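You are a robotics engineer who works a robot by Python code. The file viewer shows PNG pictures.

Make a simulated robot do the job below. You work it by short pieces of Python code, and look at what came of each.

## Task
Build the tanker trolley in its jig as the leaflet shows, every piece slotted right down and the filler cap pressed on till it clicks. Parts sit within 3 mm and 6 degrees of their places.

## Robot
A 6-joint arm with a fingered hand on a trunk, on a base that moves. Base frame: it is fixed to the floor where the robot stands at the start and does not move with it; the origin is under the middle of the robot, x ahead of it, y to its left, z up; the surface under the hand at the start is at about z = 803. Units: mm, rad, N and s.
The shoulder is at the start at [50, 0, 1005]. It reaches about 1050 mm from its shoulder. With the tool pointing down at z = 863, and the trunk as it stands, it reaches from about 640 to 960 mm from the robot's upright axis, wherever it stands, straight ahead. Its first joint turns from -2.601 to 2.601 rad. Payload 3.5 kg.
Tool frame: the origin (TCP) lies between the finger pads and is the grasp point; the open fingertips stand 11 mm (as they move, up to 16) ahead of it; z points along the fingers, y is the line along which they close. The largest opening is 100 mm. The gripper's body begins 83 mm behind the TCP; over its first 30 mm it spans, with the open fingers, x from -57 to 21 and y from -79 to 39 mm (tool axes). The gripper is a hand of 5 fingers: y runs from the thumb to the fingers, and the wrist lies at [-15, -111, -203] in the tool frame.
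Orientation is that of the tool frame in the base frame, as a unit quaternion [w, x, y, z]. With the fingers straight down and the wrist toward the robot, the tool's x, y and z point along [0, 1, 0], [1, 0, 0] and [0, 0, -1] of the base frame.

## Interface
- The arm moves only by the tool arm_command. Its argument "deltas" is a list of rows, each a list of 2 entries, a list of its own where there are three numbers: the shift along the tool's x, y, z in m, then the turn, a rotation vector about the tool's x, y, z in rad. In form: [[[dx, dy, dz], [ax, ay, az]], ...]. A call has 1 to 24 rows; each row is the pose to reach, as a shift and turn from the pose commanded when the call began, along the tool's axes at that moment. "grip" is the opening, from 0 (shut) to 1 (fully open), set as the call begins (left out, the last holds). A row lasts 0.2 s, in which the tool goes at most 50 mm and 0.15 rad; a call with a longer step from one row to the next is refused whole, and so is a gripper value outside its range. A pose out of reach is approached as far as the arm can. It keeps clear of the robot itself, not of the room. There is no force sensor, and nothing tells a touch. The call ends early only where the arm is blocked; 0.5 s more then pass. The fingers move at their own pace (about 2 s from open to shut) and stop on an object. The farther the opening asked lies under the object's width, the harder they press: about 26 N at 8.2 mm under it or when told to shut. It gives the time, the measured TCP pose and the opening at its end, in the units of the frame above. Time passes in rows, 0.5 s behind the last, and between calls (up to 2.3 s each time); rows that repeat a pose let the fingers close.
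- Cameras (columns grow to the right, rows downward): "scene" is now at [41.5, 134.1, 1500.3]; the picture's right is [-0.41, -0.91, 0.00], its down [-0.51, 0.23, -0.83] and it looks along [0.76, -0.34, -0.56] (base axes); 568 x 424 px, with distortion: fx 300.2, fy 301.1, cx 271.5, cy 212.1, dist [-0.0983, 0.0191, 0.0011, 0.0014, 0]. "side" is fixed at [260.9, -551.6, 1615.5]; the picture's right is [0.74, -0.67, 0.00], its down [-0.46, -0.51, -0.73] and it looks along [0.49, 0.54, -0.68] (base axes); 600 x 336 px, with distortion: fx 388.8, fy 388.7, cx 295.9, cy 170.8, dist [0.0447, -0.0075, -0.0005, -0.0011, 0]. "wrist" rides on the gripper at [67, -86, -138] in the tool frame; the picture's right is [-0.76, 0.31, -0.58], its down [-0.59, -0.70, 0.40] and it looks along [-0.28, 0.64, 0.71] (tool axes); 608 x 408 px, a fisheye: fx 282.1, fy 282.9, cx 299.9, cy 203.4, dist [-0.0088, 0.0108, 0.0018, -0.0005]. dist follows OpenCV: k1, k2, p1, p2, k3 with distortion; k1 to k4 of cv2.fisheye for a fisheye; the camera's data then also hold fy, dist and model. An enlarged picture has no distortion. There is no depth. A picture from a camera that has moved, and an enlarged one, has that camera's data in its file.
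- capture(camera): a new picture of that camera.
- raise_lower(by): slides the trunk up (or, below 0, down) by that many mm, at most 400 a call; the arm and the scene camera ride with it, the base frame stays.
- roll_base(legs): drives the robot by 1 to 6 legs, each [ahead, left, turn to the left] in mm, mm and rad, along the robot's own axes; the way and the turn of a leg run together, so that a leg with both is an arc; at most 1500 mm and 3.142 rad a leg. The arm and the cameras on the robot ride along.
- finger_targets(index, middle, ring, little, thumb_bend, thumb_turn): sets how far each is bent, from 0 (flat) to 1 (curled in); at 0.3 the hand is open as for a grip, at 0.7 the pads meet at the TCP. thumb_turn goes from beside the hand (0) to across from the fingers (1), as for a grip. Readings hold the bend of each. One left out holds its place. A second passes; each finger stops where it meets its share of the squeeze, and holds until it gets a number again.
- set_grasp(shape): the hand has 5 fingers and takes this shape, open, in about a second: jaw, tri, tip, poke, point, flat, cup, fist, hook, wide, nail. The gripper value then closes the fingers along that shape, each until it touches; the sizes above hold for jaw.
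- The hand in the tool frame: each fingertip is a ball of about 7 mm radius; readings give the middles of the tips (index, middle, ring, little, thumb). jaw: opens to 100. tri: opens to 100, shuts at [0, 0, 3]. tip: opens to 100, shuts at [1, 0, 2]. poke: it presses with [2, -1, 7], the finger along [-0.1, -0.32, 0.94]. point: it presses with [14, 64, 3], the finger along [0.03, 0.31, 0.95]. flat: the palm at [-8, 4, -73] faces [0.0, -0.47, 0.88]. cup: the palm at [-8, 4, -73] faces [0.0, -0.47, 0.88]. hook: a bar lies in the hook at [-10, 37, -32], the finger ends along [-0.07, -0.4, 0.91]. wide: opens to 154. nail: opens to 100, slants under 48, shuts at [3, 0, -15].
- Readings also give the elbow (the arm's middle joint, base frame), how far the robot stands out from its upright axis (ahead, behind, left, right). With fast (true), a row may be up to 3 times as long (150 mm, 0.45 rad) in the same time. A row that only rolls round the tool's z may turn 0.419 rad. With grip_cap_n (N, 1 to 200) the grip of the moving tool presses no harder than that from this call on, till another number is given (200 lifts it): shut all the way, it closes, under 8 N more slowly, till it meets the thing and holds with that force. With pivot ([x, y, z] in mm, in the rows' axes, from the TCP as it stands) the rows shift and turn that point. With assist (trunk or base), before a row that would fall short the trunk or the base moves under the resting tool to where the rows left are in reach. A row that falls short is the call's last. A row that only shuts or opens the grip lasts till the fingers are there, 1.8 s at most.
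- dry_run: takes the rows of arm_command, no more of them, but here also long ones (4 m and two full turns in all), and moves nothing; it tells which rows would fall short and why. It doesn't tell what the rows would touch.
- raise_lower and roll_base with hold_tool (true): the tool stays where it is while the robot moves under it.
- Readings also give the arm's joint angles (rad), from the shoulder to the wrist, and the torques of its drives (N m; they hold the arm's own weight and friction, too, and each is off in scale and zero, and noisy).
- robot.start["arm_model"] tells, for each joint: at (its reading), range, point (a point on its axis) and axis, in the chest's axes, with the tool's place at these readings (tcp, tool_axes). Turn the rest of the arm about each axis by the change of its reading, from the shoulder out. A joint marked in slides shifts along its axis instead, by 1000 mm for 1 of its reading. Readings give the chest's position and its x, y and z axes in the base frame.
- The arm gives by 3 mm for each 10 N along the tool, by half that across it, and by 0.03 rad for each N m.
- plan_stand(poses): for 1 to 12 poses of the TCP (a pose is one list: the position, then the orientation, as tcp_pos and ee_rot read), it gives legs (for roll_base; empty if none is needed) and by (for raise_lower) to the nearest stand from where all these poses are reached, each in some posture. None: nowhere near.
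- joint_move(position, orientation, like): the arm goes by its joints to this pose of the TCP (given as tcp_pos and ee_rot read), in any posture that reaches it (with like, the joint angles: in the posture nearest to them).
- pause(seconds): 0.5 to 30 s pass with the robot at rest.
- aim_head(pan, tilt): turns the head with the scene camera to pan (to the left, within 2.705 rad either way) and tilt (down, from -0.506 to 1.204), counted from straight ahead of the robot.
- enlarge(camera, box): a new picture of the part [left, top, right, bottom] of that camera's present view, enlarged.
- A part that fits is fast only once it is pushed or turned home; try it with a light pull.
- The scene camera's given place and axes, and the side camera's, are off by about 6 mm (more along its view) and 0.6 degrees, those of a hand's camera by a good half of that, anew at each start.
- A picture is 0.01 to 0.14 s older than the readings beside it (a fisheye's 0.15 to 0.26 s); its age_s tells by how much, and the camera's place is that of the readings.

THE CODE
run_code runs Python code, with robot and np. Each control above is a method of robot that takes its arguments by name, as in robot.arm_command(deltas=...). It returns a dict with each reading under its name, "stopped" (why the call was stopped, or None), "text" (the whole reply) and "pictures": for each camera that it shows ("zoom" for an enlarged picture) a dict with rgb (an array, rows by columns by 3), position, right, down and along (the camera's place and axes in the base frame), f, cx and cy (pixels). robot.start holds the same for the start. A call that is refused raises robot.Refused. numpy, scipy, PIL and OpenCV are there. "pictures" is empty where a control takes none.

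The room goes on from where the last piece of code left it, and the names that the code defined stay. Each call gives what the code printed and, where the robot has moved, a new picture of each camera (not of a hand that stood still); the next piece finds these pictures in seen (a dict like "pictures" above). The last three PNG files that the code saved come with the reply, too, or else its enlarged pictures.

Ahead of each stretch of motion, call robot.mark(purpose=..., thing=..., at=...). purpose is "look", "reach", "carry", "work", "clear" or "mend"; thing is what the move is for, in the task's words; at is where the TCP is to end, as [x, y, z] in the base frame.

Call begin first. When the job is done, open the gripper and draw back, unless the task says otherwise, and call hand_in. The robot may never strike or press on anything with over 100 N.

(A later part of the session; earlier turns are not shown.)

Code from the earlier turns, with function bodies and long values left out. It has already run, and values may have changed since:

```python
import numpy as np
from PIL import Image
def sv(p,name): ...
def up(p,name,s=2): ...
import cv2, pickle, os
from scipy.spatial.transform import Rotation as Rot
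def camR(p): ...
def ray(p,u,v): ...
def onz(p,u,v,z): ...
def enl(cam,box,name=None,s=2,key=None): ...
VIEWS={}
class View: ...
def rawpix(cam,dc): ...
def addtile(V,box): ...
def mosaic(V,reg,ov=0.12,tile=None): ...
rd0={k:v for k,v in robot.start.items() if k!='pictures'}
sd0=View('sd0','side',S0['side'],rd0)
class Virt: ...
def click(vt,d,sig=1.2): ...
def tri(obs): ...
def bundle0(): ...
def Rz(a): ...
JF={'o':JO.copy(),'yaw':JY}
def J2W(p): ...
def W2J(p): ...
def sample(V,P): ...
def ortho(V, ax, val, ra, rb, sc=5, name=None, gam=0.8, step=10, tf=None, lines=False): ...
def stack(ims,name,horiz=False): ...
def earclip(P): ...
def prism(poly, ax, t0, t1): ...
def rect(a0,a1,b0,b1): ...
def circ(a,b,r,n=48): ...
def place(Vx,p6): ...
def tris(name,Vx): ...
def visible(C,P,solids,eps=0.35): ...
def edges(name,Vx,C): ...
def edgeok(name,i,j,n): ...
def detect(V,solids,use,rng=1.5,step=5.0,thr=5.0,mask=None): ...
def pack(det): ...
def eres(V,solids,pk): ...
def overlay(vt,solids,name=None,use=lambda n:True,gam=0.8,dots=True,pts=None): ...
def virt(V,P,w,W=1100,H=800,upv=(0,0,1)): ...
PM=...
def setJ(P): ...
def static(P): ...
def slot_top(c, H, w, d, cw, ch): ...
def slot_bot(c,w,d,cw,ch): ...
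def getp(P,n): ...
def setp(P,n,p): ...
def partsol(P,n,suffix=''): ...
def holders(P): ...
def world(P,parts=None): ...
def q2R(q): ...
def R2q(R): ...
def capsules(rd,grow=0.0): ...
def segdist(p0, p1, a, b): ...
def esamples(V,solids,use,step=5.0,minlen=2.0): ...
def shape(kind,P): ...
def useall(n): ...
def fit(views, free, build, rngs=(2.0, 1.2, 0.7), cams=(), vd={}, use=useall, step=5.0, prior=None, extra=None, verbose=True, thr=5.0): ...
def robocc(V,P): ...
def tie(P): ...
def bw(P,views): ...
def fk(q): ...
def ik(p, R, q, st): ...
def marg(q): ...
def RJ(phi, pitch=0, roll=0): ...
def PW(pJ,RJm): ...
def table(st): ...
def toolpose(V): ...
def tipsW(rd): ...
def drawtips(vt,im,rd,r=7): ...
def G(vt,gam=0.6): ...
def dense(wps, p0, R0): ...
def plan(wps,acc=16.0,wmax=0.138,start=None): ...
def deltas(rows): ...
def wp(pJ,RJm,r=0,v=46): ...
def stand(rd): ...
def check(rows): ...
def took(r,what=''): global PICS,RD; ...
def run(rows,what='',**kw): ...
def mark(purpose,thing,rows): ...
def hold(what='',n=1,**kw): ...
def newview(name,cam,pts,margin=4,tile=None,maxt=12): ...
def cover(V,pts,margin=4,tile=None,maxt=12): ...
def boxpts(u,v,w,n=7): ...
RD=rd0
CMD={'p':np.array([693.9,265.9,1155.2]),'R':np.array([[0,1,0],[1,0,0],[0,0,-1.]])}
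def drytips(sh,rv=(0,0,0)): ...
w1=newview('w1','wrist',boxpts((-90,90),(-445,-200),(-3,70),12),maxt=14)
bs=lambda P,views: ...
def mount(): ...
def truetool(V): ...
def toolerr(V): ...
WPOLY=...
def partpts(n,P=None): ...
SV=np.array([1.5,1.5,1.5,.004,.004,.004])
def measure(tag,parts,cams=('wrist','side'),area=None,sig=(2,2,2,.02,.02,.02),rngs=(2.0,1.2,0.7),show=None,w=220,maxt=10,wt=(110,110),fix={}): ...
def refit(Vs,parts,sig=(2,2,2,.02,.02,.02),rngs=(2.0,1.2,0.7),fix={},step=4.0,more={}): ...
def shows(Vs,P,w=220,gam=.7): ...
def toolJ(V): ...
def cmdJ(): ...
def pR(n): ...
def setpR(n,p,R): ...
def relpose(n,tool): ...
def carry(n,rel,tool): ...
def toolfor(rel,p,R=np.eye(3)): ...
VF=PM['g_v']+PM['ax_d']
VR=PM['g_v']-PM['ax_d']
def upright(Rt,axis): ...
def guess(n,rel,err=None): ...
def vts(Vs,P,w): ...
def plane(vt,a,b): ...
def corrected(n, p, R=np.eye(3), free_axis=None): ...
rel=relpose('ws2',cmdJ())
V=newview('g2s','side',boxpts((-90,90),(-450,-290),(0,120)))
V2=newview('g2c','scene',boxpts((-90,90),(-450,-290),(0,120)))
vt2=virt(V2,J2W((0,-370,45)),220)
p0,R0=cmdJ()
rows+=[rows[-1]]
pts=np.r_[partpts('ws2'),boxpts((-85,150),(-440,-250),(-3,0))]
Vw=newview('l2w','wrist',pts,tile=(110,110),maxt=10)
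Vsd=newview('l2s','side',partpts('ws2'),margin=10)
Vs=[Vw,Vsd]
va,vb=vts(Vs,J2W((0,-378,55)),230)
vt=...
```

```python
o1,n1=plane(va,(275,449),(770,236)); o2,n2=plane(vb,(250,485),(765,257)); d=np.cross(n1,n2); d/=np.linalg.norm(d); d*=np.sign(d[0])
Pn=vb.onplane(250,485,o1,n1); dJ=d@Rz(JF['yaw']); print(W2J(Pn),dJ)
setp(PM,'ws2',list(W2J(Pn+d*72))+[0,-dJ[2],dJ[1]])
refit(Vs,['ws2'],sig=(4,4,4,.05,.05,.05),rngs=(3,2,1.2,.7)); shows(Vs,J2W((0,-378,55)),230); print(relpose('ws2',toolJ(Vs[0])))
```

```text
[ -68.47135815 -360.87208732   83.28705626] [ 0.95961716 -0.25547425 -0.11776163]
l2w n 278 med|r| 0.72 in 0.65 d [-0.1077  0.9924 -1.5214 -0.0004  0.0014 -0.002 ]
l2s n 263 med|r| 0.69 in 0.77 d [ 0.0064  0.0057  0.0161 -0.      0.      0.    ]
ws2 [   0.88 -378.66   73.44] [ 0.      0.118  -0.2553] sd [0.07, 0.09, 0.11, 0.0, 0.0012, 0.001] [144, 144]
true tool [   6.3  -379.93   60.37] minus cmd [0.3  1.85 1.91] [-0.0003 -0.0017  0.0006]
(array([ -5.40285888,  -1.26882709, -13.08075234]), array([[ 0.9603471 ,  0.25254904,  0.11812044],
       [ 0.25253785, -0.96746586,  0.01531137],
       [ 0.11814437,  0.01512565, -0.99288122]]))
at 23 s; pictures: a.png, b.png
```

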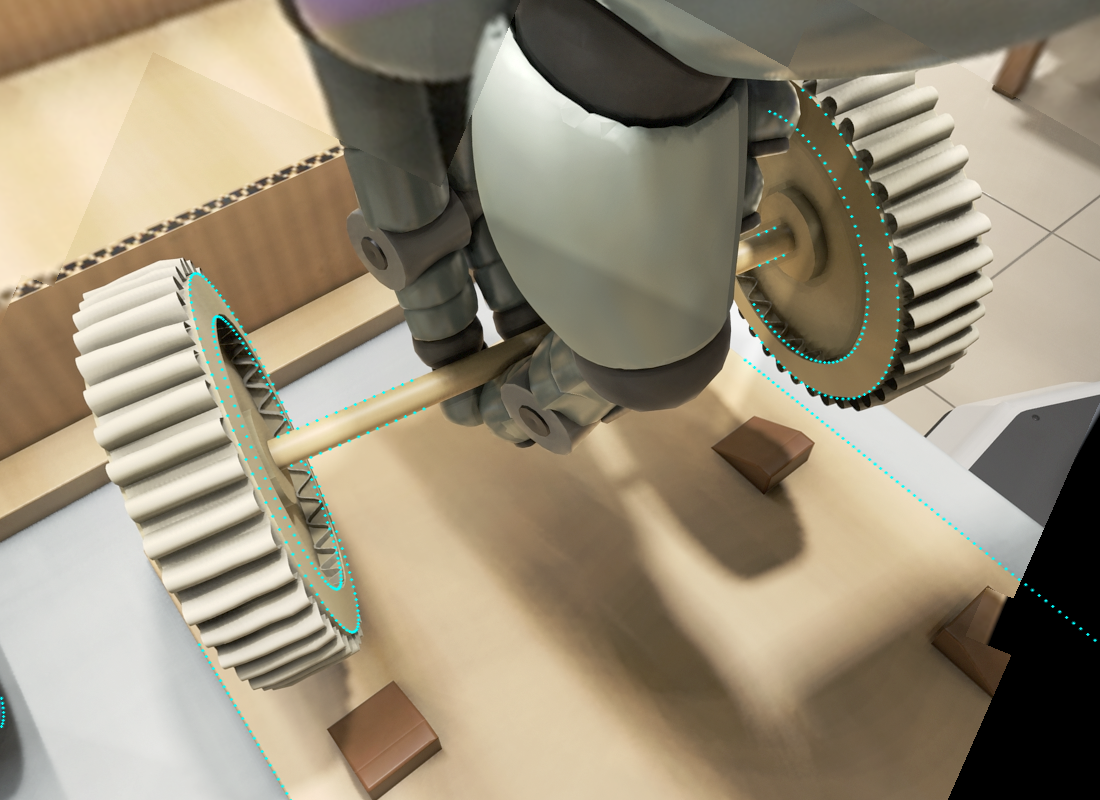

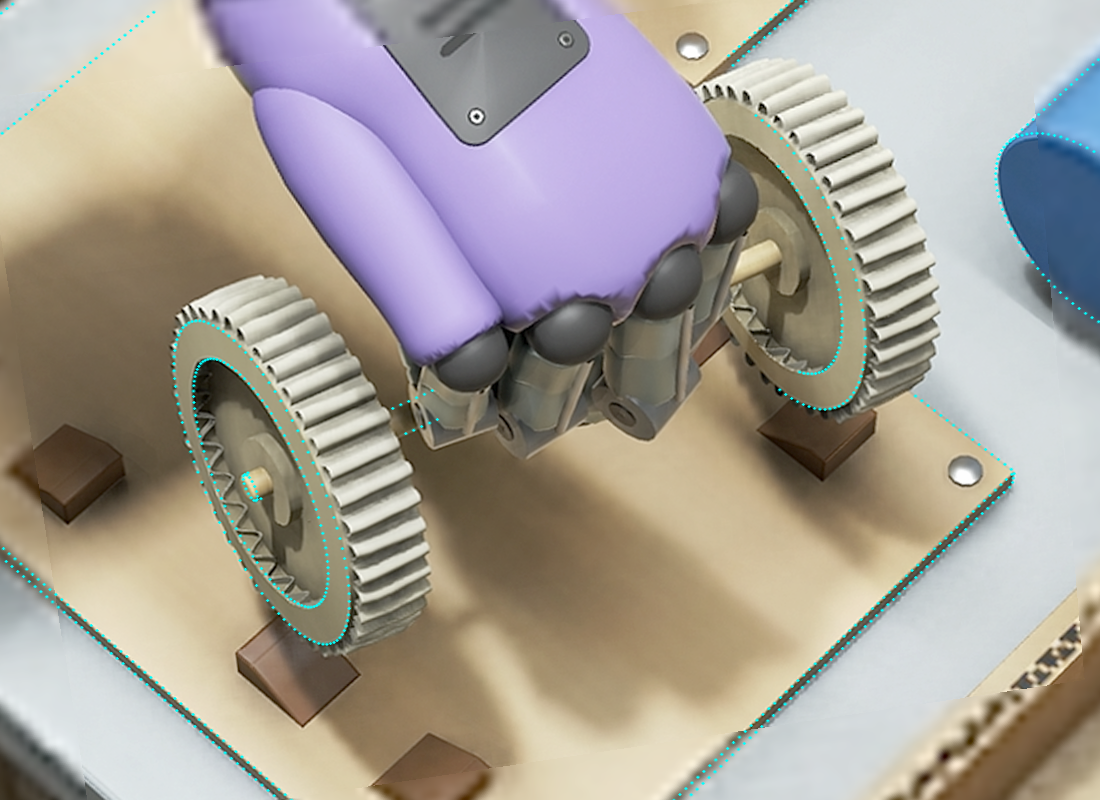

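```python
rel=relpose('ws2',cmdJ()); p0,R0=cmdJ()
pt,Rt=corrected('ws2',(0,VR,61)); Ru=upright(Rt,(1,0,0)); pt=np.array((0,VR,61))+Ru@Rt.T@(pt-np.array((0,VR,61))); Rt=Ru
pt=pt+[0,2.0,0]
rows=plan([wp(pt+[0,-40,14],Rt,r=35,v=36),wp(pt,Rt,v=20)],acc=12); rows+=[rows[-1]]; check(rows)
print([W2J(p).round(0).tolist() for p,R in rows])
mark('carry','second wheelset',rows); run(rows,'pre place ws2')
carry('ws2',rel,cmdJ()); PM['ws2.v']-=2
Vs=measure('p2',['ws2'],area=boxpts((-87,120),(-220,-60),(-3,0)),w=230,show=J2W((0,VR,40)),sig=(4,4,4,.05,.05,.05),rngs=(3,2,1.2,.7))
print(relpose('ws2',toolJ(Vs[0])))
```

```text
rows 12 joint margins [2.323 0.72  0.073 2.183 0.439 1.397]
[[6.0, -376.0, 59.0], [6.0, -360.0, 59.0], [6.0, -332.0, 59.0], [7.0, -298.0, 59.0], [7.0, -263.0, 60.0], [7.0, -229.0, 60.0], [7.0, -194.0, 60.0], [7.0, -164.0, 59.0], [7.0, -140.0, 54.0], [7.0, -124.0, 49.0], [7.0, -119.0, 47.0], [7.0, -119.0, 47.0]]
pre place ws2 t 26.4 stopped None | J [   8.2 -118.5   46.9] err [0.7 0.  0.1] [-0.003   0.0046 -0.0036] grip 2.0 chest z 1004.8
   tips [[8.0, 10.1, 3.2], [-9.2, 0.6, 2.0], [-23.0, -19.4, -55.2], [-32.3, -17.1, -62.4], [1.5, 0.1, 0.5]] 
   torq [0.55, 16.71, -0.47, 3.02, -0.68, 0.19, 0.04] q [-0.199, 1.662, 0.0, 0.084, -0.677, -1.573, 1.602]
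p2_wrist n 838 med|r| 0.63 in 0.78 d [ 1.0476 -0.9382 -1.6799  0.0011 -0.0014  0.0006]
p2_side n 1056 med|r| 0.46 in 0.84 d [-0.0186 -0.0053  0.045   0.      0.      0.    ]
ws2 [   0.4  -118.91   60.61] [-0.0151 -0.013   0.0158] sd [0.04, 0.08, 0.09, 0.0, 0.0011, 0.0012] [142, 157]
true tool [   7.22 -118.34   48.55] minus cmd [-0.23  0.23  1.75] [-0.001   0.0055 -0.0035]
(array([ -5.41718426,  -0.80214473, -12.74321652]), array([[ 0.96733641,  0.23367686,  0.09826188],
       [ 0.23370395, -0.972241  ,  0.01139692],
       [ 0.09819742,  0.01193953, -0.99509533]]))
at 26 s; pictures: scene, wrist, side, a.png, b.png
```

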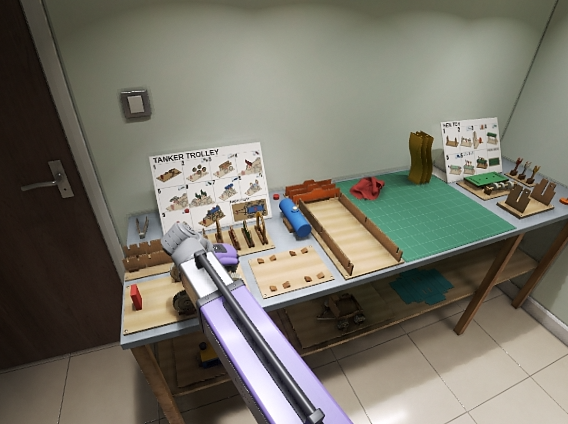

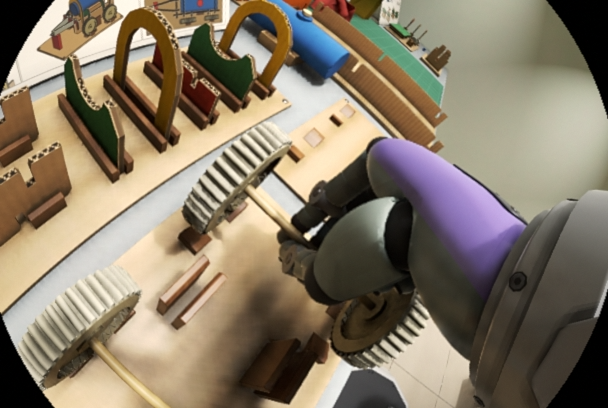

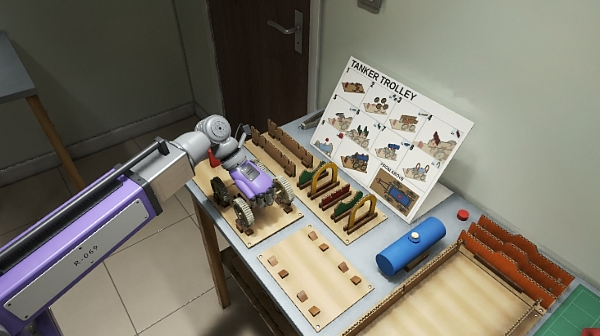

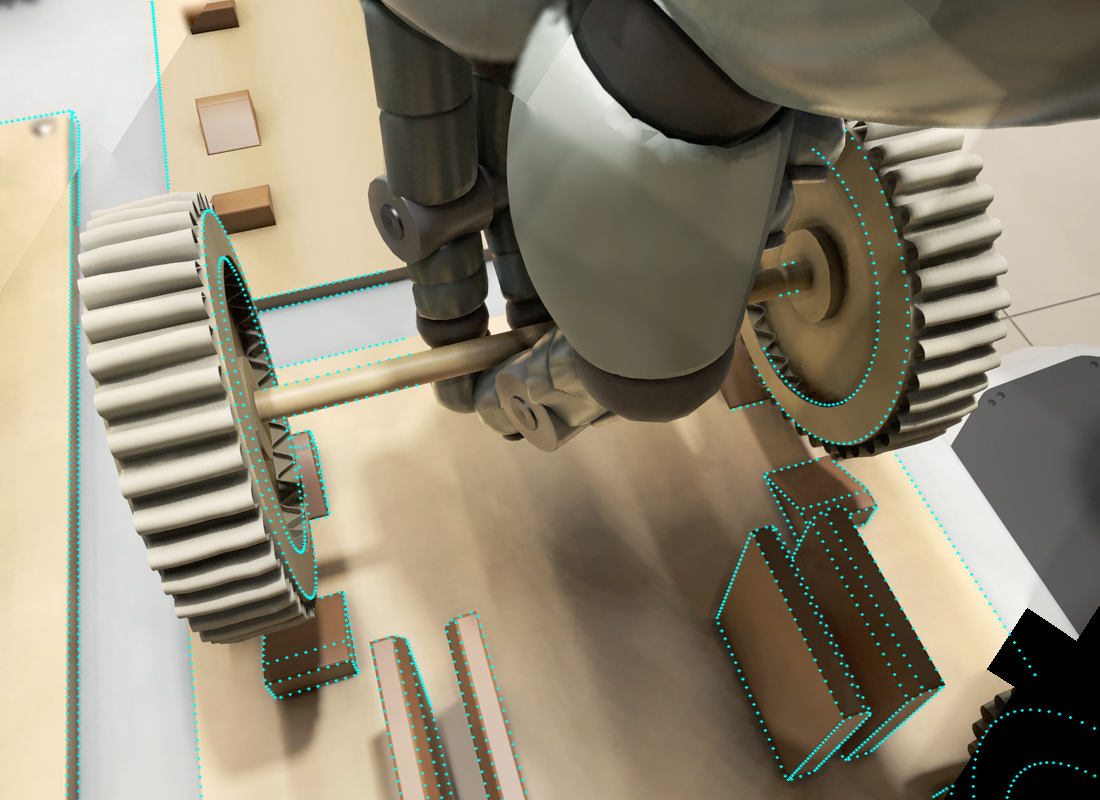

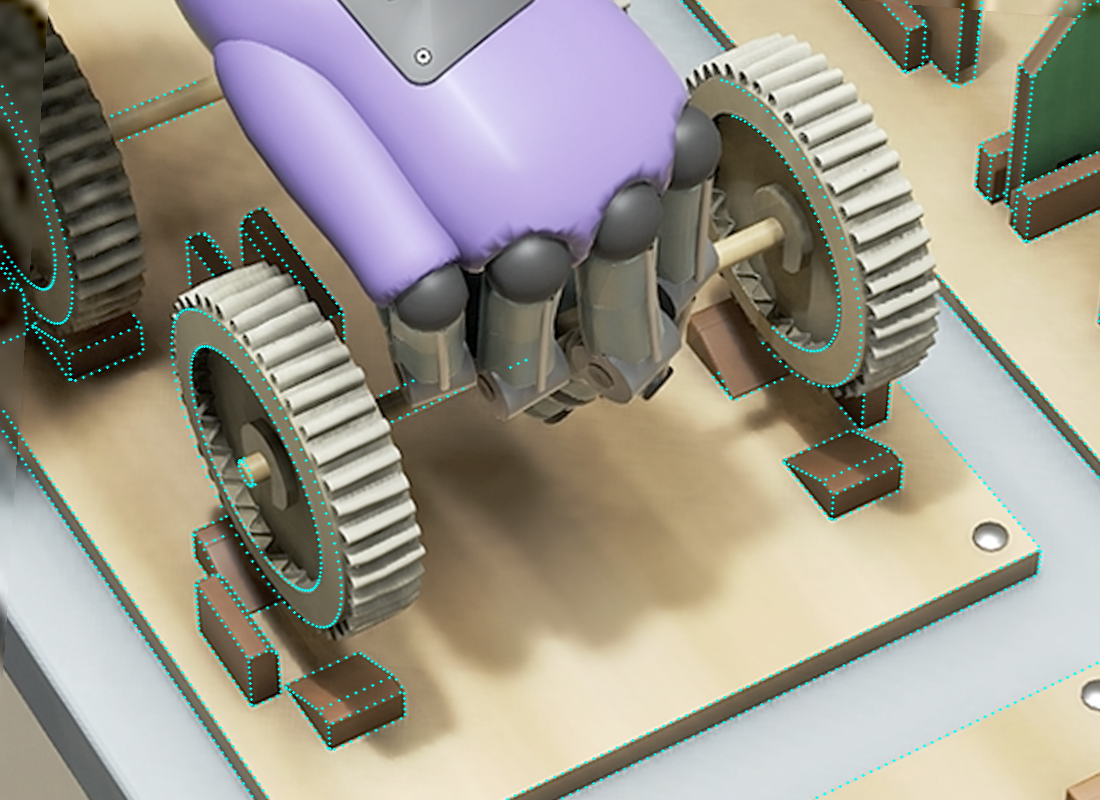

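```python
def intool(P,rd): return q2R(rd['ee_rot']).T@(P-np.array(rd['tcp_pos']))
Va,Vb=VIEWS['g2s'],VIEWS['g2c']; ta=virt(Va,J2W((0,-370,45)),220); tb=virt(Vb,J2W((0,-370,45)),220)
print('little PIP',intool(tri([(Va,ta.dirs(461,497)),(Vb,tb.dirs(749,356))]),Va.rd).round(1))
def ontoolx(vt,u,v,x):
    rd=vt.V.rd; R=q2R(rd['ee_rot']); return intool(vt.onplane(u,v,np.array(rd['tcp_pos'])+R[:,0]*x,R[:,0]),rd).round(1)
print('ring PIP',ontoolx(ta,553,510,-34),'mid PIP',ontoolx(ta,660,478,-17.5),'MCPs',ontoolx(ta,500,412,-45),ontoolx(ta,603,385,-27),ontoolx(ta,700,335,-9),ontoolx(ta,762,250,9))
tc=virt(Vs[1],J2W((0,VR,40)),230); print('now ring PIP',ontoolx(tc,488,388,-34),'mid',ontoolx(tc,602,372,-17.5),'little',ontoolx(tc,398,372,-50))
td=virt(sd0,np.array(rd0['tcp_pos'])+[0,0,10],180); print('open thumb IP',ontoolx(td,251,436,-9),'thumb MCP',ontoolx(td,282,215,0),'little PIP',ontoolx(td,899,259,-52),'ring PIP',ontoolx(td,922,200,-36),'index PIP',ontoolx(td,771,194,-1))
te=virt(VIEWS['p1_wrist'],J2W((0,0,40)),230); print('shut thumb IP',ontoolx(te,545,393,9.5),'index PIP',ontoolx(te,366,204,16),'thumb MCP',ontoolx(te,662,315,0))
tf=virt(w1,np.array(w1.rd['tcp_pos']),160); print('36 thumb IP',ontoolx(tf,697,552,9.5),'index PIP',ontoolx(tf,315,140,16),'thumb MCP',ontoolx(tf,830,410,0))
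p2,R2=corrected('ws2',(0,VR,38.2)); p1,R1=corrected('ws2',(0,VR,57))
rows=plan([wp(p1,R1,r=2,v=8),wp(p2,R2,v=8)],wmax=0.06); check(rows)
mark('carry','second wheelset',rows); run(rows,'place ws2')
mark('clear','second wheelset',rows); hold('open',grip=0.26)
setp(PM,'ws2',[0,VR,38.5,0,0,0])
Vs=measure('p2b',['ws2'],cams=('side',),w=230,show=J2W((0,VR,40)))
```

```text
little PIP [-51.4   8.5 -45.5]
ring PIP [-34.   15.6 -27.6] mid PIP [-17.5  28.  -34.1] MCPs [-45.   12.6 -72.3] [-27.   21.5 -70.7] [ -9.   28.9 -75.5] [  9.   27.4 -82.7]
now ring PIP [-34.   11.3 -32.9] mid [-17.5  27.4 -35.4] little [-50.    4.5 -47.7]
open thumb IP [ -9.  -58.  -20.5] thumb MCP [  0.  -47.5 -52.9] little PIP [-52.   34.6 -48.6] ring PIP [-36.   48.3 -49.7] index PIP [ -1.   40.7 -38.7]
shut thumb IP [  9.5 -24.1 -22.1] index PIP [ 16.   12.2 -39.4] thumb MCP [ -0.  -37.  -45.6]
36 thumb IP [  9.5 -41.1 -21.9] index PIP [ 16.   30.1 -35.5] thumb MCP [ -0.  -46.2 -46. ]
rows 5 joint margins [2.368 0.75  0.084 2.188 0.428 1.37 ]
place ws2 t 27.8 stopped None | J [   7.4 -118.1   23.9] err [ 0.5  0.3 -0.4] [ 0.0037 -0.0009 -0.0005] grip 2.0 chest z 1004.6
   tips [[8.0, 10.1, 3.2], [-9.2, 0.6, 2.0], [-23.0, -19.4, -55.2], [-32.3, -17.1, -62.4], [1.5, 0.1, 0.5]] 
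   torq [0.47, 16.15, -0.56, 1.55, -0.72, 0.17, 0.12] q [-0.194, 1.625, 0.0, 0.084, -0.66, -1.552, 1.63]
open t 29.5 stopped None | J [   7.4 -118.1   24.2] err [ 0.5  0.3 -0.1] [ 0.0037 -0.0009 -0.0005] grip 27.2 chest z 1004.6
   tips [[9.8, 22.5, 5.1], [-8.9, 19.6, 4.0], [-23.3, -16.7, -41.5], [-33.1, -16.4, -49.9], [0.2, -21.0, 3.3]] 
   torq [0.18, 16.17, -0.45, 1.89, -0.73, 0.11, 0.07] q [-0.194, 1.627, 0.0, 0.084, -0.658, -1.552, 1.63]
p2b_side n 747 med|r| 0.56 in 0.84 d [-0.0115 -0.021   0.0705 -0.0001  0.     -0.    ]
ws2 [  -0.95 -120.62   40.8 ] [0.     0.0082 0.0053] sd [0.3, 0.51, 0.67, 0.0, 0.0021, 0.0021] [149]
at 30 s; pictures: scene, wrist, side, a.png
```

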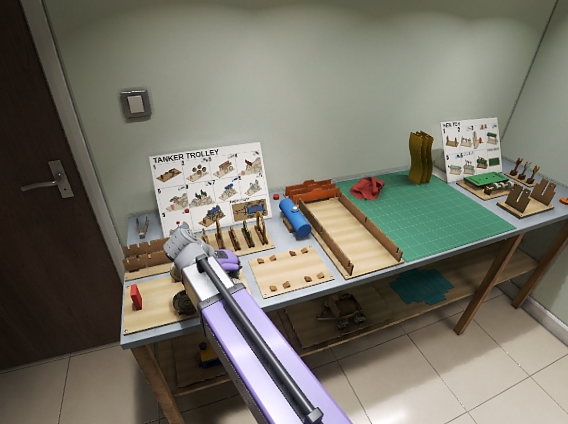

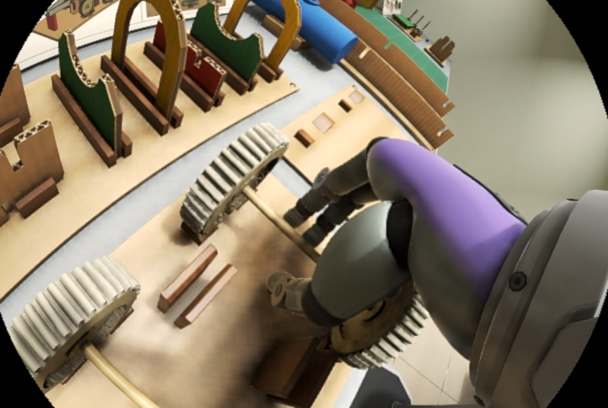

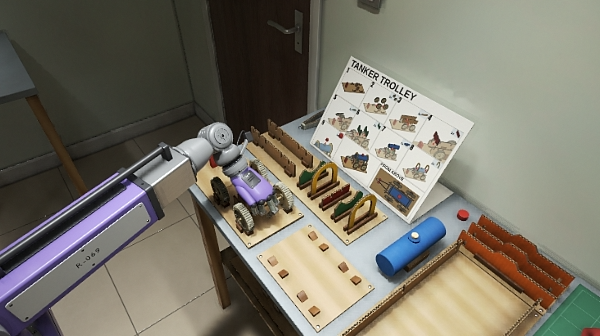

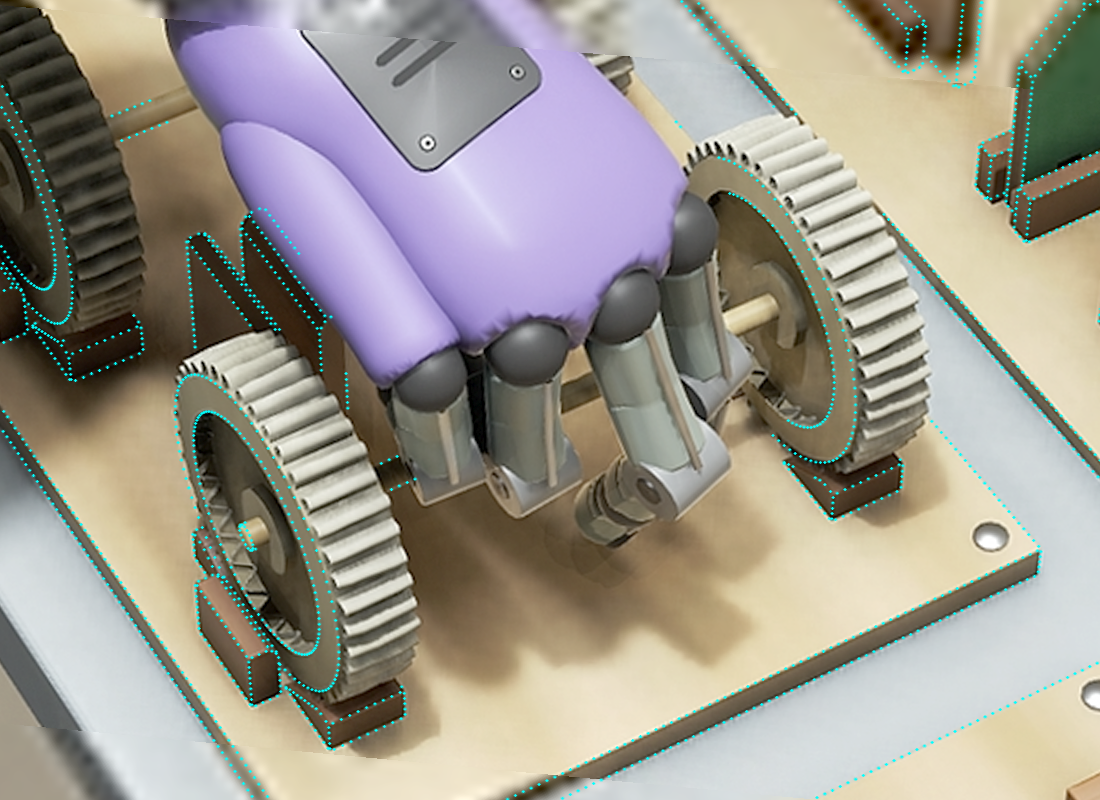

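```python
setp(PM,'ws2',[0,VR,38.6,0,0,0]); setp(PM,'ws1',[0,VF,38.6,0,0,0])
GV=-55.0; top=PM['k_z']+PM['r_h']
p0,R0=cmdJ(); g=np.array([PM['rail1.u'],PM['rail1.v']+GV,top-12.5-1.2])
rows=plan([wp(p0+[0,0,85],R0,r=32,v=32),wp(g+[0,0,65],RJ(0),r=35),wp(g,RJ(0),v=24)]); rows+=[rows[-1]]; check(rows)
print([W2J(p).round(0).tolist() for p,R in rows])
mark('reach','first side rail',rows); run(rows,'at rail1')
WPOLY=[[(258,285),(285,270),(305,270),(300,245),(280,228),(305,195),(330,175),(380,137),(608,180),(608,408),(470,408),(470,350),(440,315),(410,280),(345,322),(305,325),(270,310)]]
Vs=measure('r1a',['rail1'],area=boxpts((60,260),(-100,180),(-3,0)),w=260,show=CMD['p'],sig=(.3,.3,.1,.001,.003,.002))
```

```text
rows 18 joint margins [2.32  0.642 0.085 2.198 0.361 1.378]
[[7.0, -118.0, 32.0], [7.0, -118.0, 54.0], [7.0, -118.0, 86.0], [17.0, -106.0, 106.0], [27.0, -94.0, 108.0], [41.0, -77.0, 107.0], [56.0, -59.0, 106.0], [71.0, -41.0, 105.0], [86.0, -23.0, 105.0], [100.0, -5.0, 104.0], [115.0, 12.0, 103.0], [130.0, 30.0, 102.0], [140.0, 43.0, 99.0], [150.0, 54.0, 89.0], [154.0, 59.0, 64.0], [154.0, 59.0, 43.0], [154.0, 59.0, 35.0], [154.0, 59.0, 35.0]]
at rail1 t 33.4 stopped None | J [154.8  58.5  34.4] err [ 1.1 -0.7 -1.1] [-0.0014 -0.0015 -0.0028] grip 25.2 chest z 1004.6
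   tips [[9.1, 20.0, 3.9], [-8.9, 19.6, 4.0], [-23.3, -16.7, -41.5], [-32.8, -16.2, -48.4], [0.2, -21.0, 3.3]] 
   torq [0.26, 19.76, -0.53, 1.83, -0.11, 0.77, 0.09] q [-0.243, 1.637, 0.0, 0.195, -0.23, -1.025, 0.384]
r1a_wrist n 793 med|r| 0.57 in 0.77 d [ 2.1826 -0.2488 -3.3059 -0.004  -0.0007 -0.0032]
r1a_side n 1750 med|r| 0.37 in 0.88 d [-0.0131 -0.0039 -0.0215  0.      0.0001 -0.0001]
rail1 [153.52 114.12  -2.94] [-0.0002  0.0001  0.0006] sd [0.07, 0.06, 0.08, 0.0007, 0.0015, 0.0005] [186, 134]
true tool [153.69  60.32  37.07] minus cmd [0.04 1.12 1.58] [ 0.0017 -0.0065 -0.0035]
at 33 s; pictures: scene, wrist, side, a.png, b.png
```

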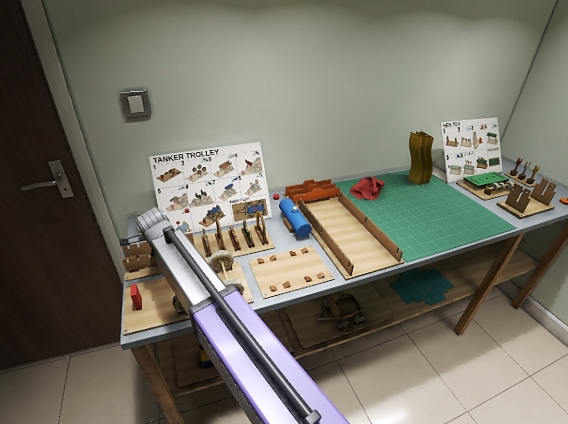

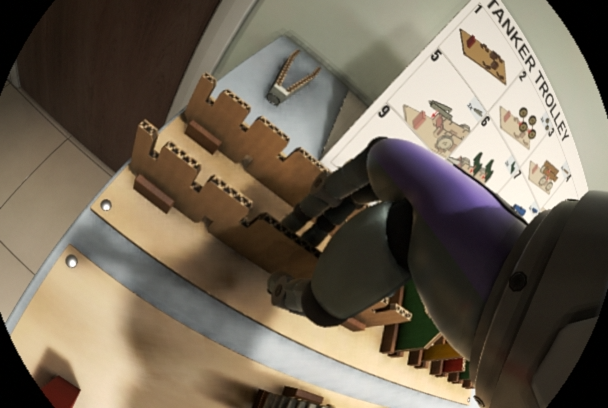

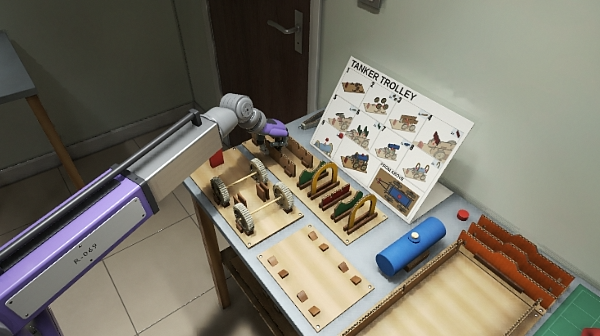

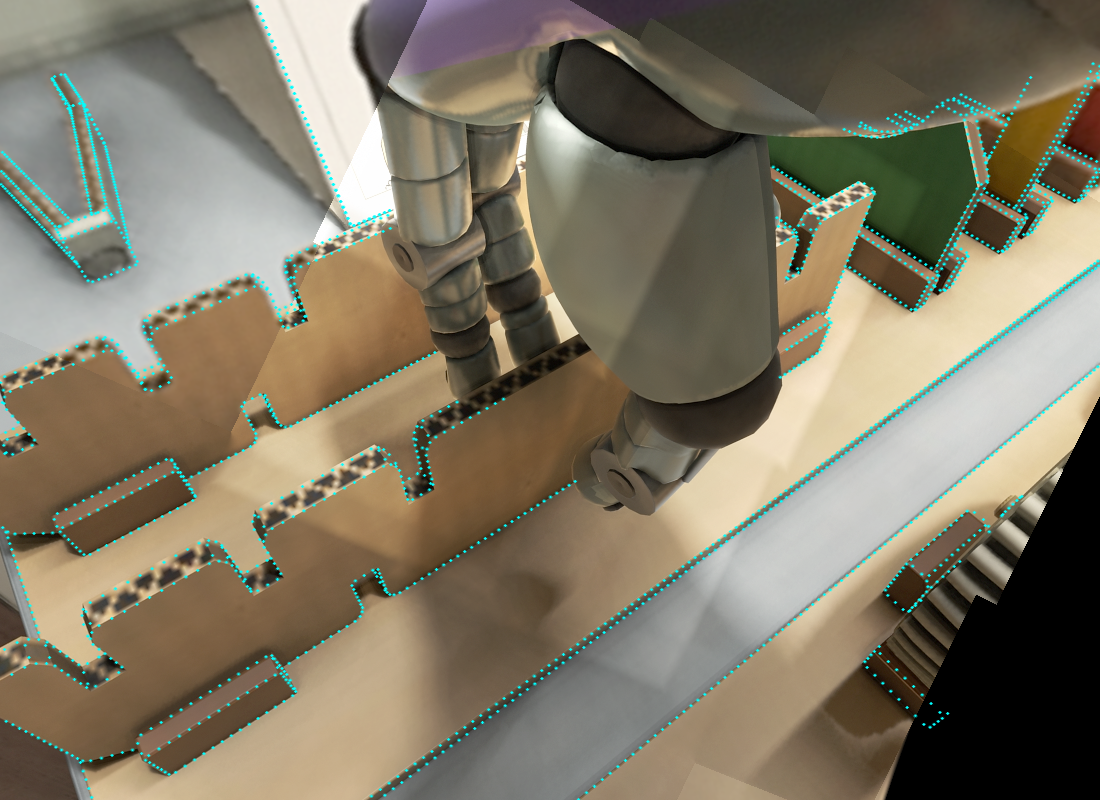

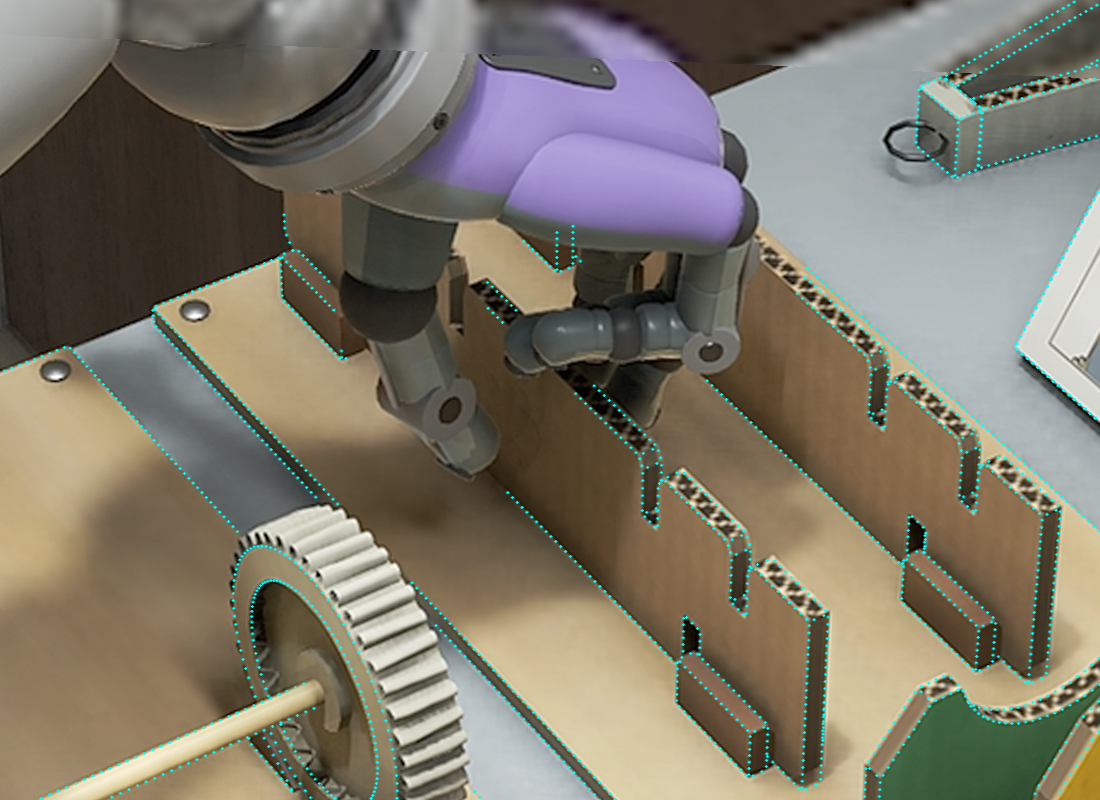

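```python
mark('reach','first side rail',CMD['p']); hold('close',grip=0.0,grip_cap_n=12); print(RD['bend'])
WPOLY=[[(268,262),(278,243),(278,230),(305,198),(330,175),(380,137),(608,180),(608,408),(470,408),(470,350),(440,315),(410,280),(345,308),(318,312),(300,296),(278,285)]]
Vs=measure('r1b',['rail1'],cams=('side',),w=260,show=CMD['p'],sig=(2,.3,.3,.003,.05,.03),rngs=(3,2,1.2,.7))
```

```text
close t 35.8 stopped None | J [153.   59.   35.1] err [-0.6 -0.2 -0.4] [-0.0027 -0.0029 -0.0056] grip 3.5 chest z 1004.6
   tips [[9.0, 6.9, 2.2], [-10.0, 8.3, 2.6], [-22.4, -18.2, -49.4], [-31.1, -18.7, -58.3], [0.0, -9.0, 1.9]] 
   torq [0.0, 20.32, -0.49, 1.33, -0.02, 0.59, 0.06] q [-0.243, 1.639, 0.0, 0.195, -0.23, -1.026, 0.386]
[0.7, 0.7, 0.99, 1.0, 0.69, 1.0]
r1b_side n 844 med|r| 0.39 in 0.87 d [-0.0154 -0.0329  0.0322 -0.0001  0.0001  0.0001]
rail1 [154.81 114.42  -2.66] [-0.0037  0.0001 -0.005 ] sd [0.27, 0.26, 0.27, 0.0022, 0.0038, 0.0023] [81]
at 36 s; pictures: scene, wrist, side, a.png
```

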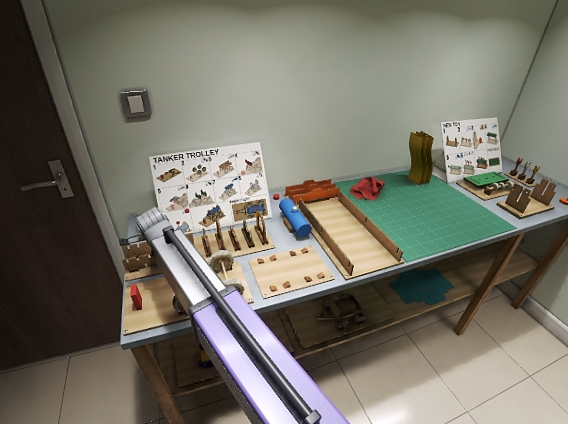

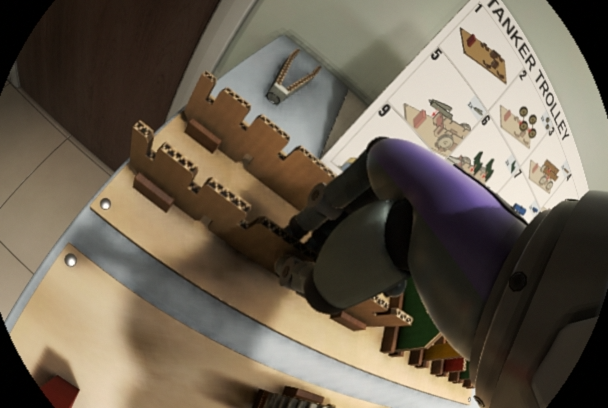

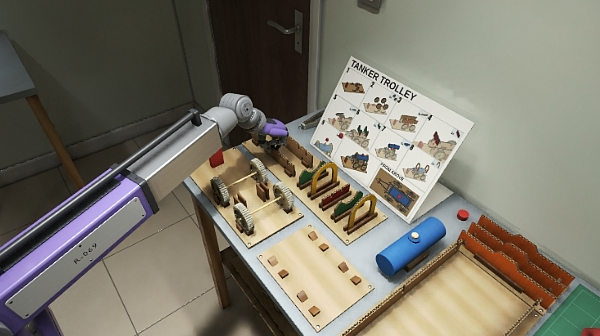

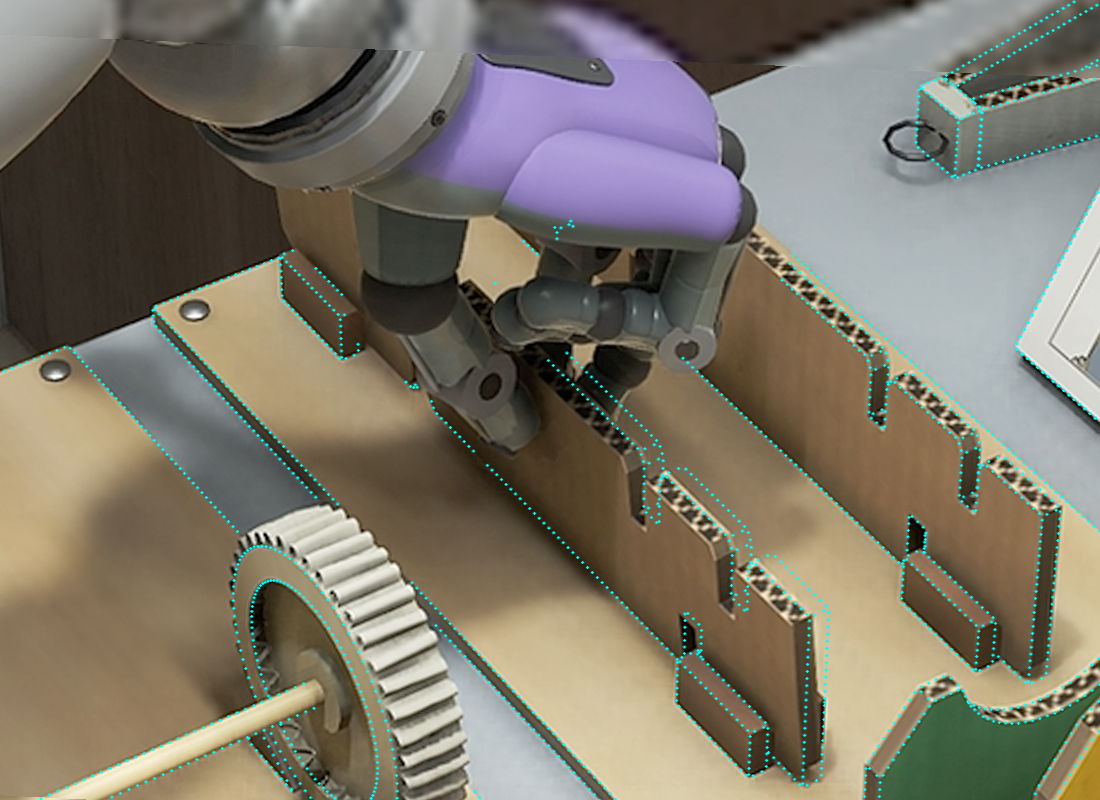

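```python
src=r'''
from scipy.ndimage import map_coordinates, gaussian_filter
def search(Vs,n,sig,iters=14,pop=260,seed=0,pivot=None):
    rng=np.random.default_rng(seed); S=world(PM); p0=getp(PM,n); R0=Rot.from_rotvec(p0[3:]).as_matrix(); D=[]
    c=partpts(n).mean(0); size=np.linalg.norm(partpts(n)-c,axis=1).max(); piv=W2J(c) if pivot is None else np.array(pivot)
    for V in Vs:
        Sx,P=esamples(V,S,lambda k:k.startswith(n+':') and useall(k),step=2.5)
        if len(Sx)<5: continue
        T=np.array([S[a][j]-S[a][i] for a,i,j,t,l in Sx]); T/=np.linalg.norm(T,axis=1)[:,None]
        vt=virt(V,c,2.9*size+30,900,900); im=(255*(vt.img/255.)**0.7).astype(np.float32); ten=[]
        for sg in(3.0,1.3):
            gx=gaussian_filter(im,(sg,sg,0),order=(0,1,0))*sg; gy=gaussian_filter(im,(sg,sg,0),order=(1,0,0))*sg; ten.append(np.stack([(gx*gx).sum(2),(gx*gy).sum(2),(gy*gy).sum(2)],-1))
        D.append((vt,W2J(P),T@Rz(JF['yaw']),ten))
    def score(Xs,lv):
        Rm=Rot.from_rotvec(Xs[:,3:]).as_matrix(); sc=np.zeros(len(Xs))
        for vt,P,T,ten in D:
            Q=np.einsum('kij,nj->kni',Rm,P-piv)+piv+Xs[:,None,:3]; a=vt.proj(J2W(Q)); b=vt.proj(J2W(Q+np.einsum('kij,nj->kni',Rm,T))); t=b-a; t/=np.maximum(np.linalg.norm(t,axis=-1,keepdims=True),1e-6)
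            Tn=cv2.remap(ten[lv],a[...,0].astype(np.float32),a[...,1].astype(np.float32),cv2.INTER_LINEAR)
            g=np.sqrt(np.maximum(Tn[...,0]*t[...,1]**2-2*Tn[...,1]*t[...,0]*t[...,1]+Tn[...,2]*t[...,0]**2,0)); sc+=(g/(g+8)).mean(1)
        return sc/len(D)
    sig=np.array(sig,float); best=[]
    for rep in range(4):
        Xs=rng.normal(size=(pop*8,6))*sig; 
        for it in range(iters):
            s=score(Xs,0 if it<iters-5 else 1)-0.002*((Xs/np.maximum(sig,1e-9))**2).sum(1); el=Xs[np.argsort(-s)[:pop//8]]
            C=np.cov(el.T)*1.3+np.diag((sig*0.01)**2); Xs=np.r_[el[:4],rng.multivariate_normal(el.mean(0),C,pop//2),el[0]+rng.multivariate_normal(np.zeros(6),C*.4,pop//2)]
        s=score(Xs,1); best.append((s.max(),Xs[s.argmax()]))
    best.sort(key=lambda b:-b[0]); x=best[0][1]; print('search',[round(b[0],3) for b in best],x.round(3))
    Rm=Rot.from_rotvec(x[3:]).as_matrix(); setpR(n,Rm@(p0[:3]-piv)+piv+x[:3],Rm@R0)
def locate(Vs,parts):
    S=world(PM); names=tuple(n+':' for n in parts)
    for V in Vs:
        if V.cam!='side': fit([V],{},lambda P,v:{V.name:S},rngs=(3.5,2,1.0),vd={V.name:SV*1.5 if V.cam=='wrist' else np.array([.7,.7,.7,.001,.001,.001])},use=lambda k:useall(k) and not k.startswith(names),verbose=False)
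def meas(tag,n,cams=('wrist','side'),area=None,ssig=(2,2,2,.04,.04,.04),w=260,show=None,maxt=10,also=(),asig=(1,1,.5,.005,.02,.01),wt=(110,110),pivot=None):
    pts=np.concatenate([partpts(k) for k in (n,)+tuple(also)]+([area] if area is not None else [])); Vs=[]
    for c in cams:
        V=newview(tag+'_'+c,c,pts,tile=wt if c=='wrist' else None,maxt=maxt if c=='wrist' else 6,margin=8); Vs.append(V)
        if c=='wrist': V.poly=WPOLY
    locate(Vs,[n])
    if ssig is not None: search(Vs,n,ssig,pivot=pivot)
    refit(Vs,[n]+list(also),sig=(2,2,2,.03,.03,.03),rngs=(1.2,0.7,0.6),step=3.0,fix={k:asig for k in also}); shows(Vs,show if show is not None else partpts(n).mean(0),w); return Vs
'''
open('srch.py','w').write(src); exec(src)
setp(PM,'rail1',[153.55,114.15,PM['k_z'],0,0,0])
Vs=meas('r1c','rail1',area=boxpts((60,260),(-100,180),(-3,0)),ssig=(2,.5,.5,.01,.08,.03))
print(relpose('rail1',toolJ(Vs[0])))
```

```text
search [np.float64(0.666), np.float64(0.666), np.float64(0.665), np.float64(0.665)] [-2.782 -0.198 -0.005 -0.002 -0.054  0.001]
r1c_wrist n 1177 med|r| 0.41 in 0.79 d [ 1.2733 -0.2858 -1.7893  0.0003  0.0003 -0.0003]
r1c_side n 2776 med|r| 0.42 in 0.87 d [-0.0148 -0.0114 -0.0408  0.      0.     -0.0001]
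rail1 [152.21 114.22  -2.19] [ 0.0028 -0.0527 -0.0002] sd [0.13, 0.06, 0.17, 0.0013, 0.0025, 0.0007] [230, 167]
true tool [153.4   59.75  36.58] minus cmd [-0.26  0.55  1.09] [-0.0009 -0.003  -0.0046]
(array([54.49021621, -1.54915399, 38.71168125]), array([[ 0.00427063,  0.99998329, -0.0038969 ],
       [ 0.99875412, -0.00445907, -0.04970232],
       [-0.04971886, -0.00367978, -0.99875647]]))
at 36 s; pictures: a.png, b.png
```

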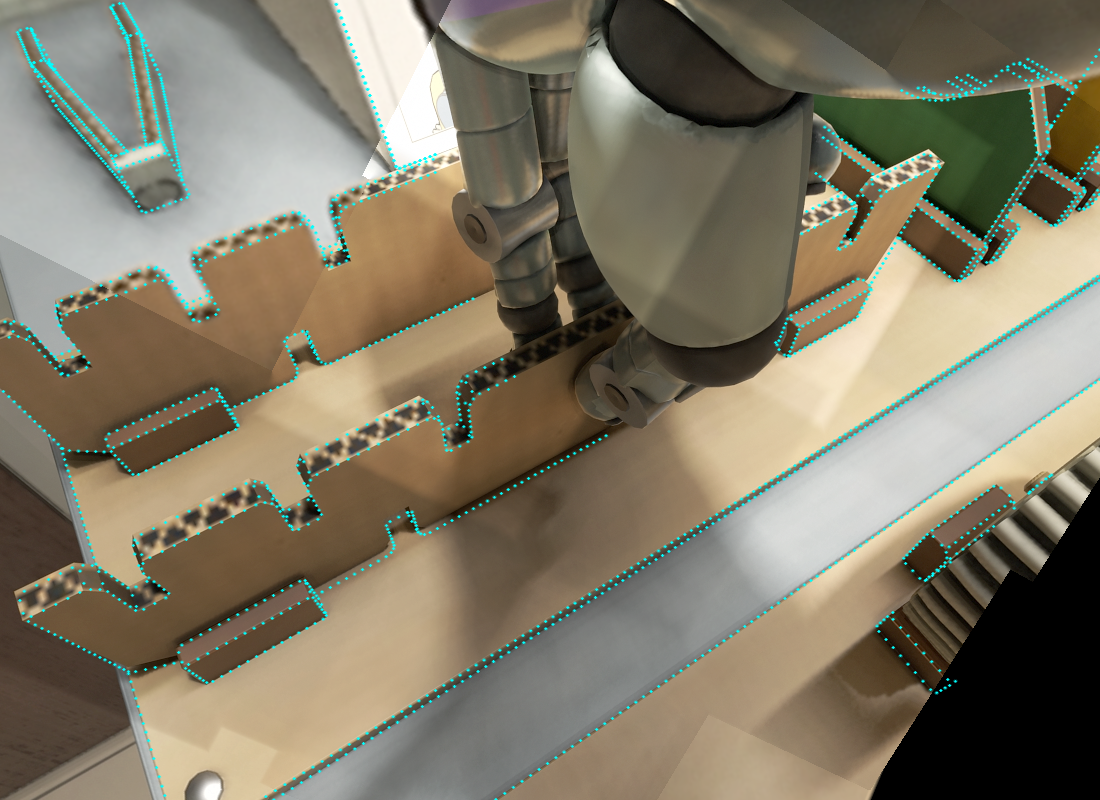

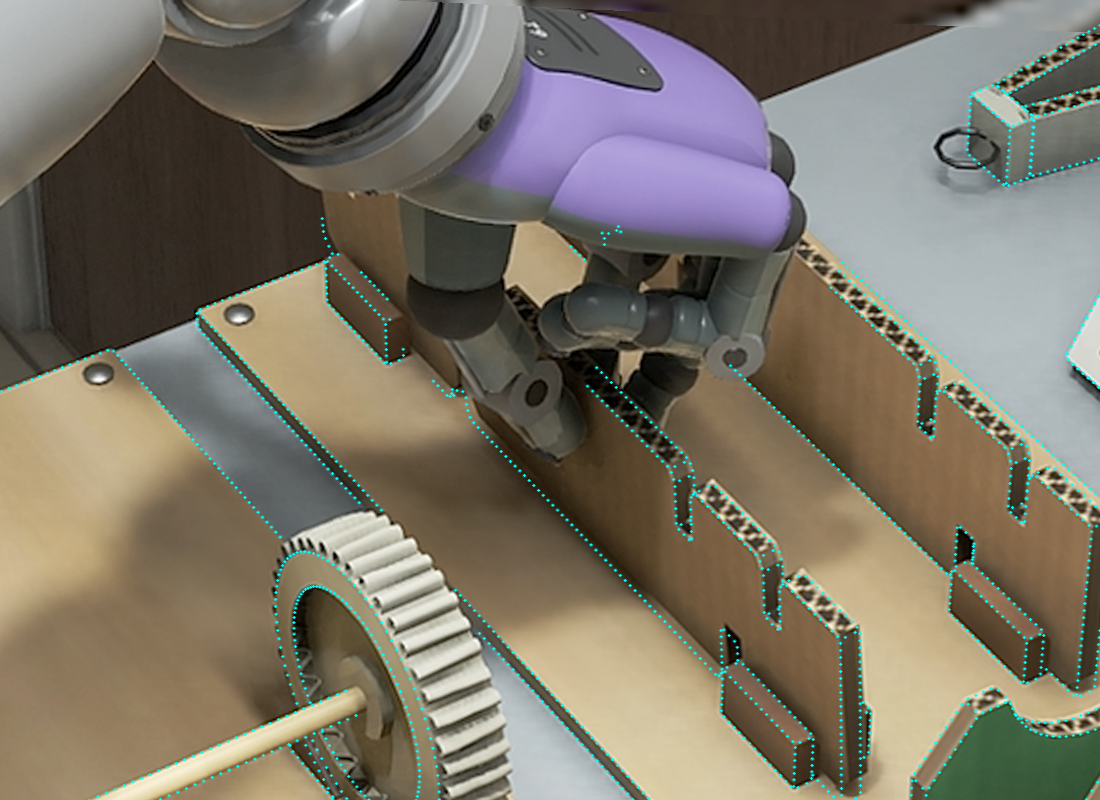

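```python
setp(PM,'rail1',[153.8,114.2,-2.6,0,-0.085,0]); rel=relpose('rail1',cmdJ()); p0,R0=cmdJ()
RW=38.6+PM['w_ar']-PM['r_nd']; print('rail bottom in place',RW)
pt,Rt=corrected('rail1',(PM['g_u'],VF,72))
rows=plan([wp(p0+[0,0,98],R0,r=45,v=28),wp(pt+[0,0,24],Rt,r=20,v=36),wp(pt,Rt,v=18)],acc=12); rows+=[rows[-1]]*2; check(rows)
print([(W2J(p)+(Rz(JF['yaw']).T@R)@rel[0]).round(0).tolist() for p,R in rows])
mark('carry','first side rail',rows); run(rows,'above far guide')
carry('rail1',rel,cmdJ())
Vs=meas('r1d','rail1',area=boxpts((-60,120),(-150,150),(0,40)),ssig=(2,1,1,.02,.08,.04),maxt=12)
print(relpose('rail1',toolJ(Vs[0])))
```

```text
rail bottom in place 23.996795004666495
rows 13 joint margins [2.325 0.577 0.086 2.636 0.726 2.622]
[[154.0, 114.0, 3.0], [154.0, 114.0, 20.0], [154.0, 114.0, 45.0], [151.0, 112.0, 73.0], [135.0, 96.0, 93.0], [110.0, 72.0, 96.0], [85.0, 48.0, 96.0], [60.0, 24.0, 96.0], [40.0, 5.0, 92.0], [36.0, 0.0, 78.0], [36.0, 0.0, 72.0], [36.0, 0.0, 72.0], [36.0, 0.0, 72.0]]
above far guide t 38.5 stopped None | J [ 38.3 -56.3 109.4] err [-0.5 -1.4 -0.6] [ 0.0022  0.0001 -0.0002] grip 3.4 chest z 1004.6
   tips [[9.0, 6.9, 2.2], [-10.0, 8.3, 2.6], [-23.8, -20.3, -55.3], [-31.7, -16.5, -62.7], [0.0, -9.0, 1.9]] 
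   torq [0.61, 16.37, -0.57, 6.03, 0.08, 0.77, 0.04] q [-0.099, 1.801, 0.0, 0.086, -0.098, -1.251, 0.183]
search [np.float64(0.732), np.float64(0.731), np.float64(0.731), np.float64(0.731)] [ 0.449 -0.1    1.47   0.     0.044  0.006]
r1d_wrist n 2135 med|r| 0.6 in 0.77 d [-0.4438 -1.1094 -0.6949  0.0023 -0.     -0.001 ]
r1d_side n 2498 med|r| 0.49 in 0.85 d [-0.0222 -0.041   0.124  -0.0001  0.0001 -0.0001]
rail1 [34.19  0.28 74.  ] [0.0016 0.0494 0.007 ] sd [0.07, 0.06, 0.14, 0.0011, 0.0012, 0.0006] [287, 228]
true tool [ 39.09 -54.14 112.31] minus cmd [0.27 0.73 2.35] [0.0017 0.0022 0.0005]
(array([54.35333904, -1.50994839, 38.68140646]), array([[ 0.00649086,  0.99997891,  0.00023017],
       [ 0.99926473, -0.00647752, -0.03778942],
       [-0.03778713,  0.00047529, -0.9992857 ]]))
at 39 s; pictures: scene, wrist, side, a.png, b.png
```

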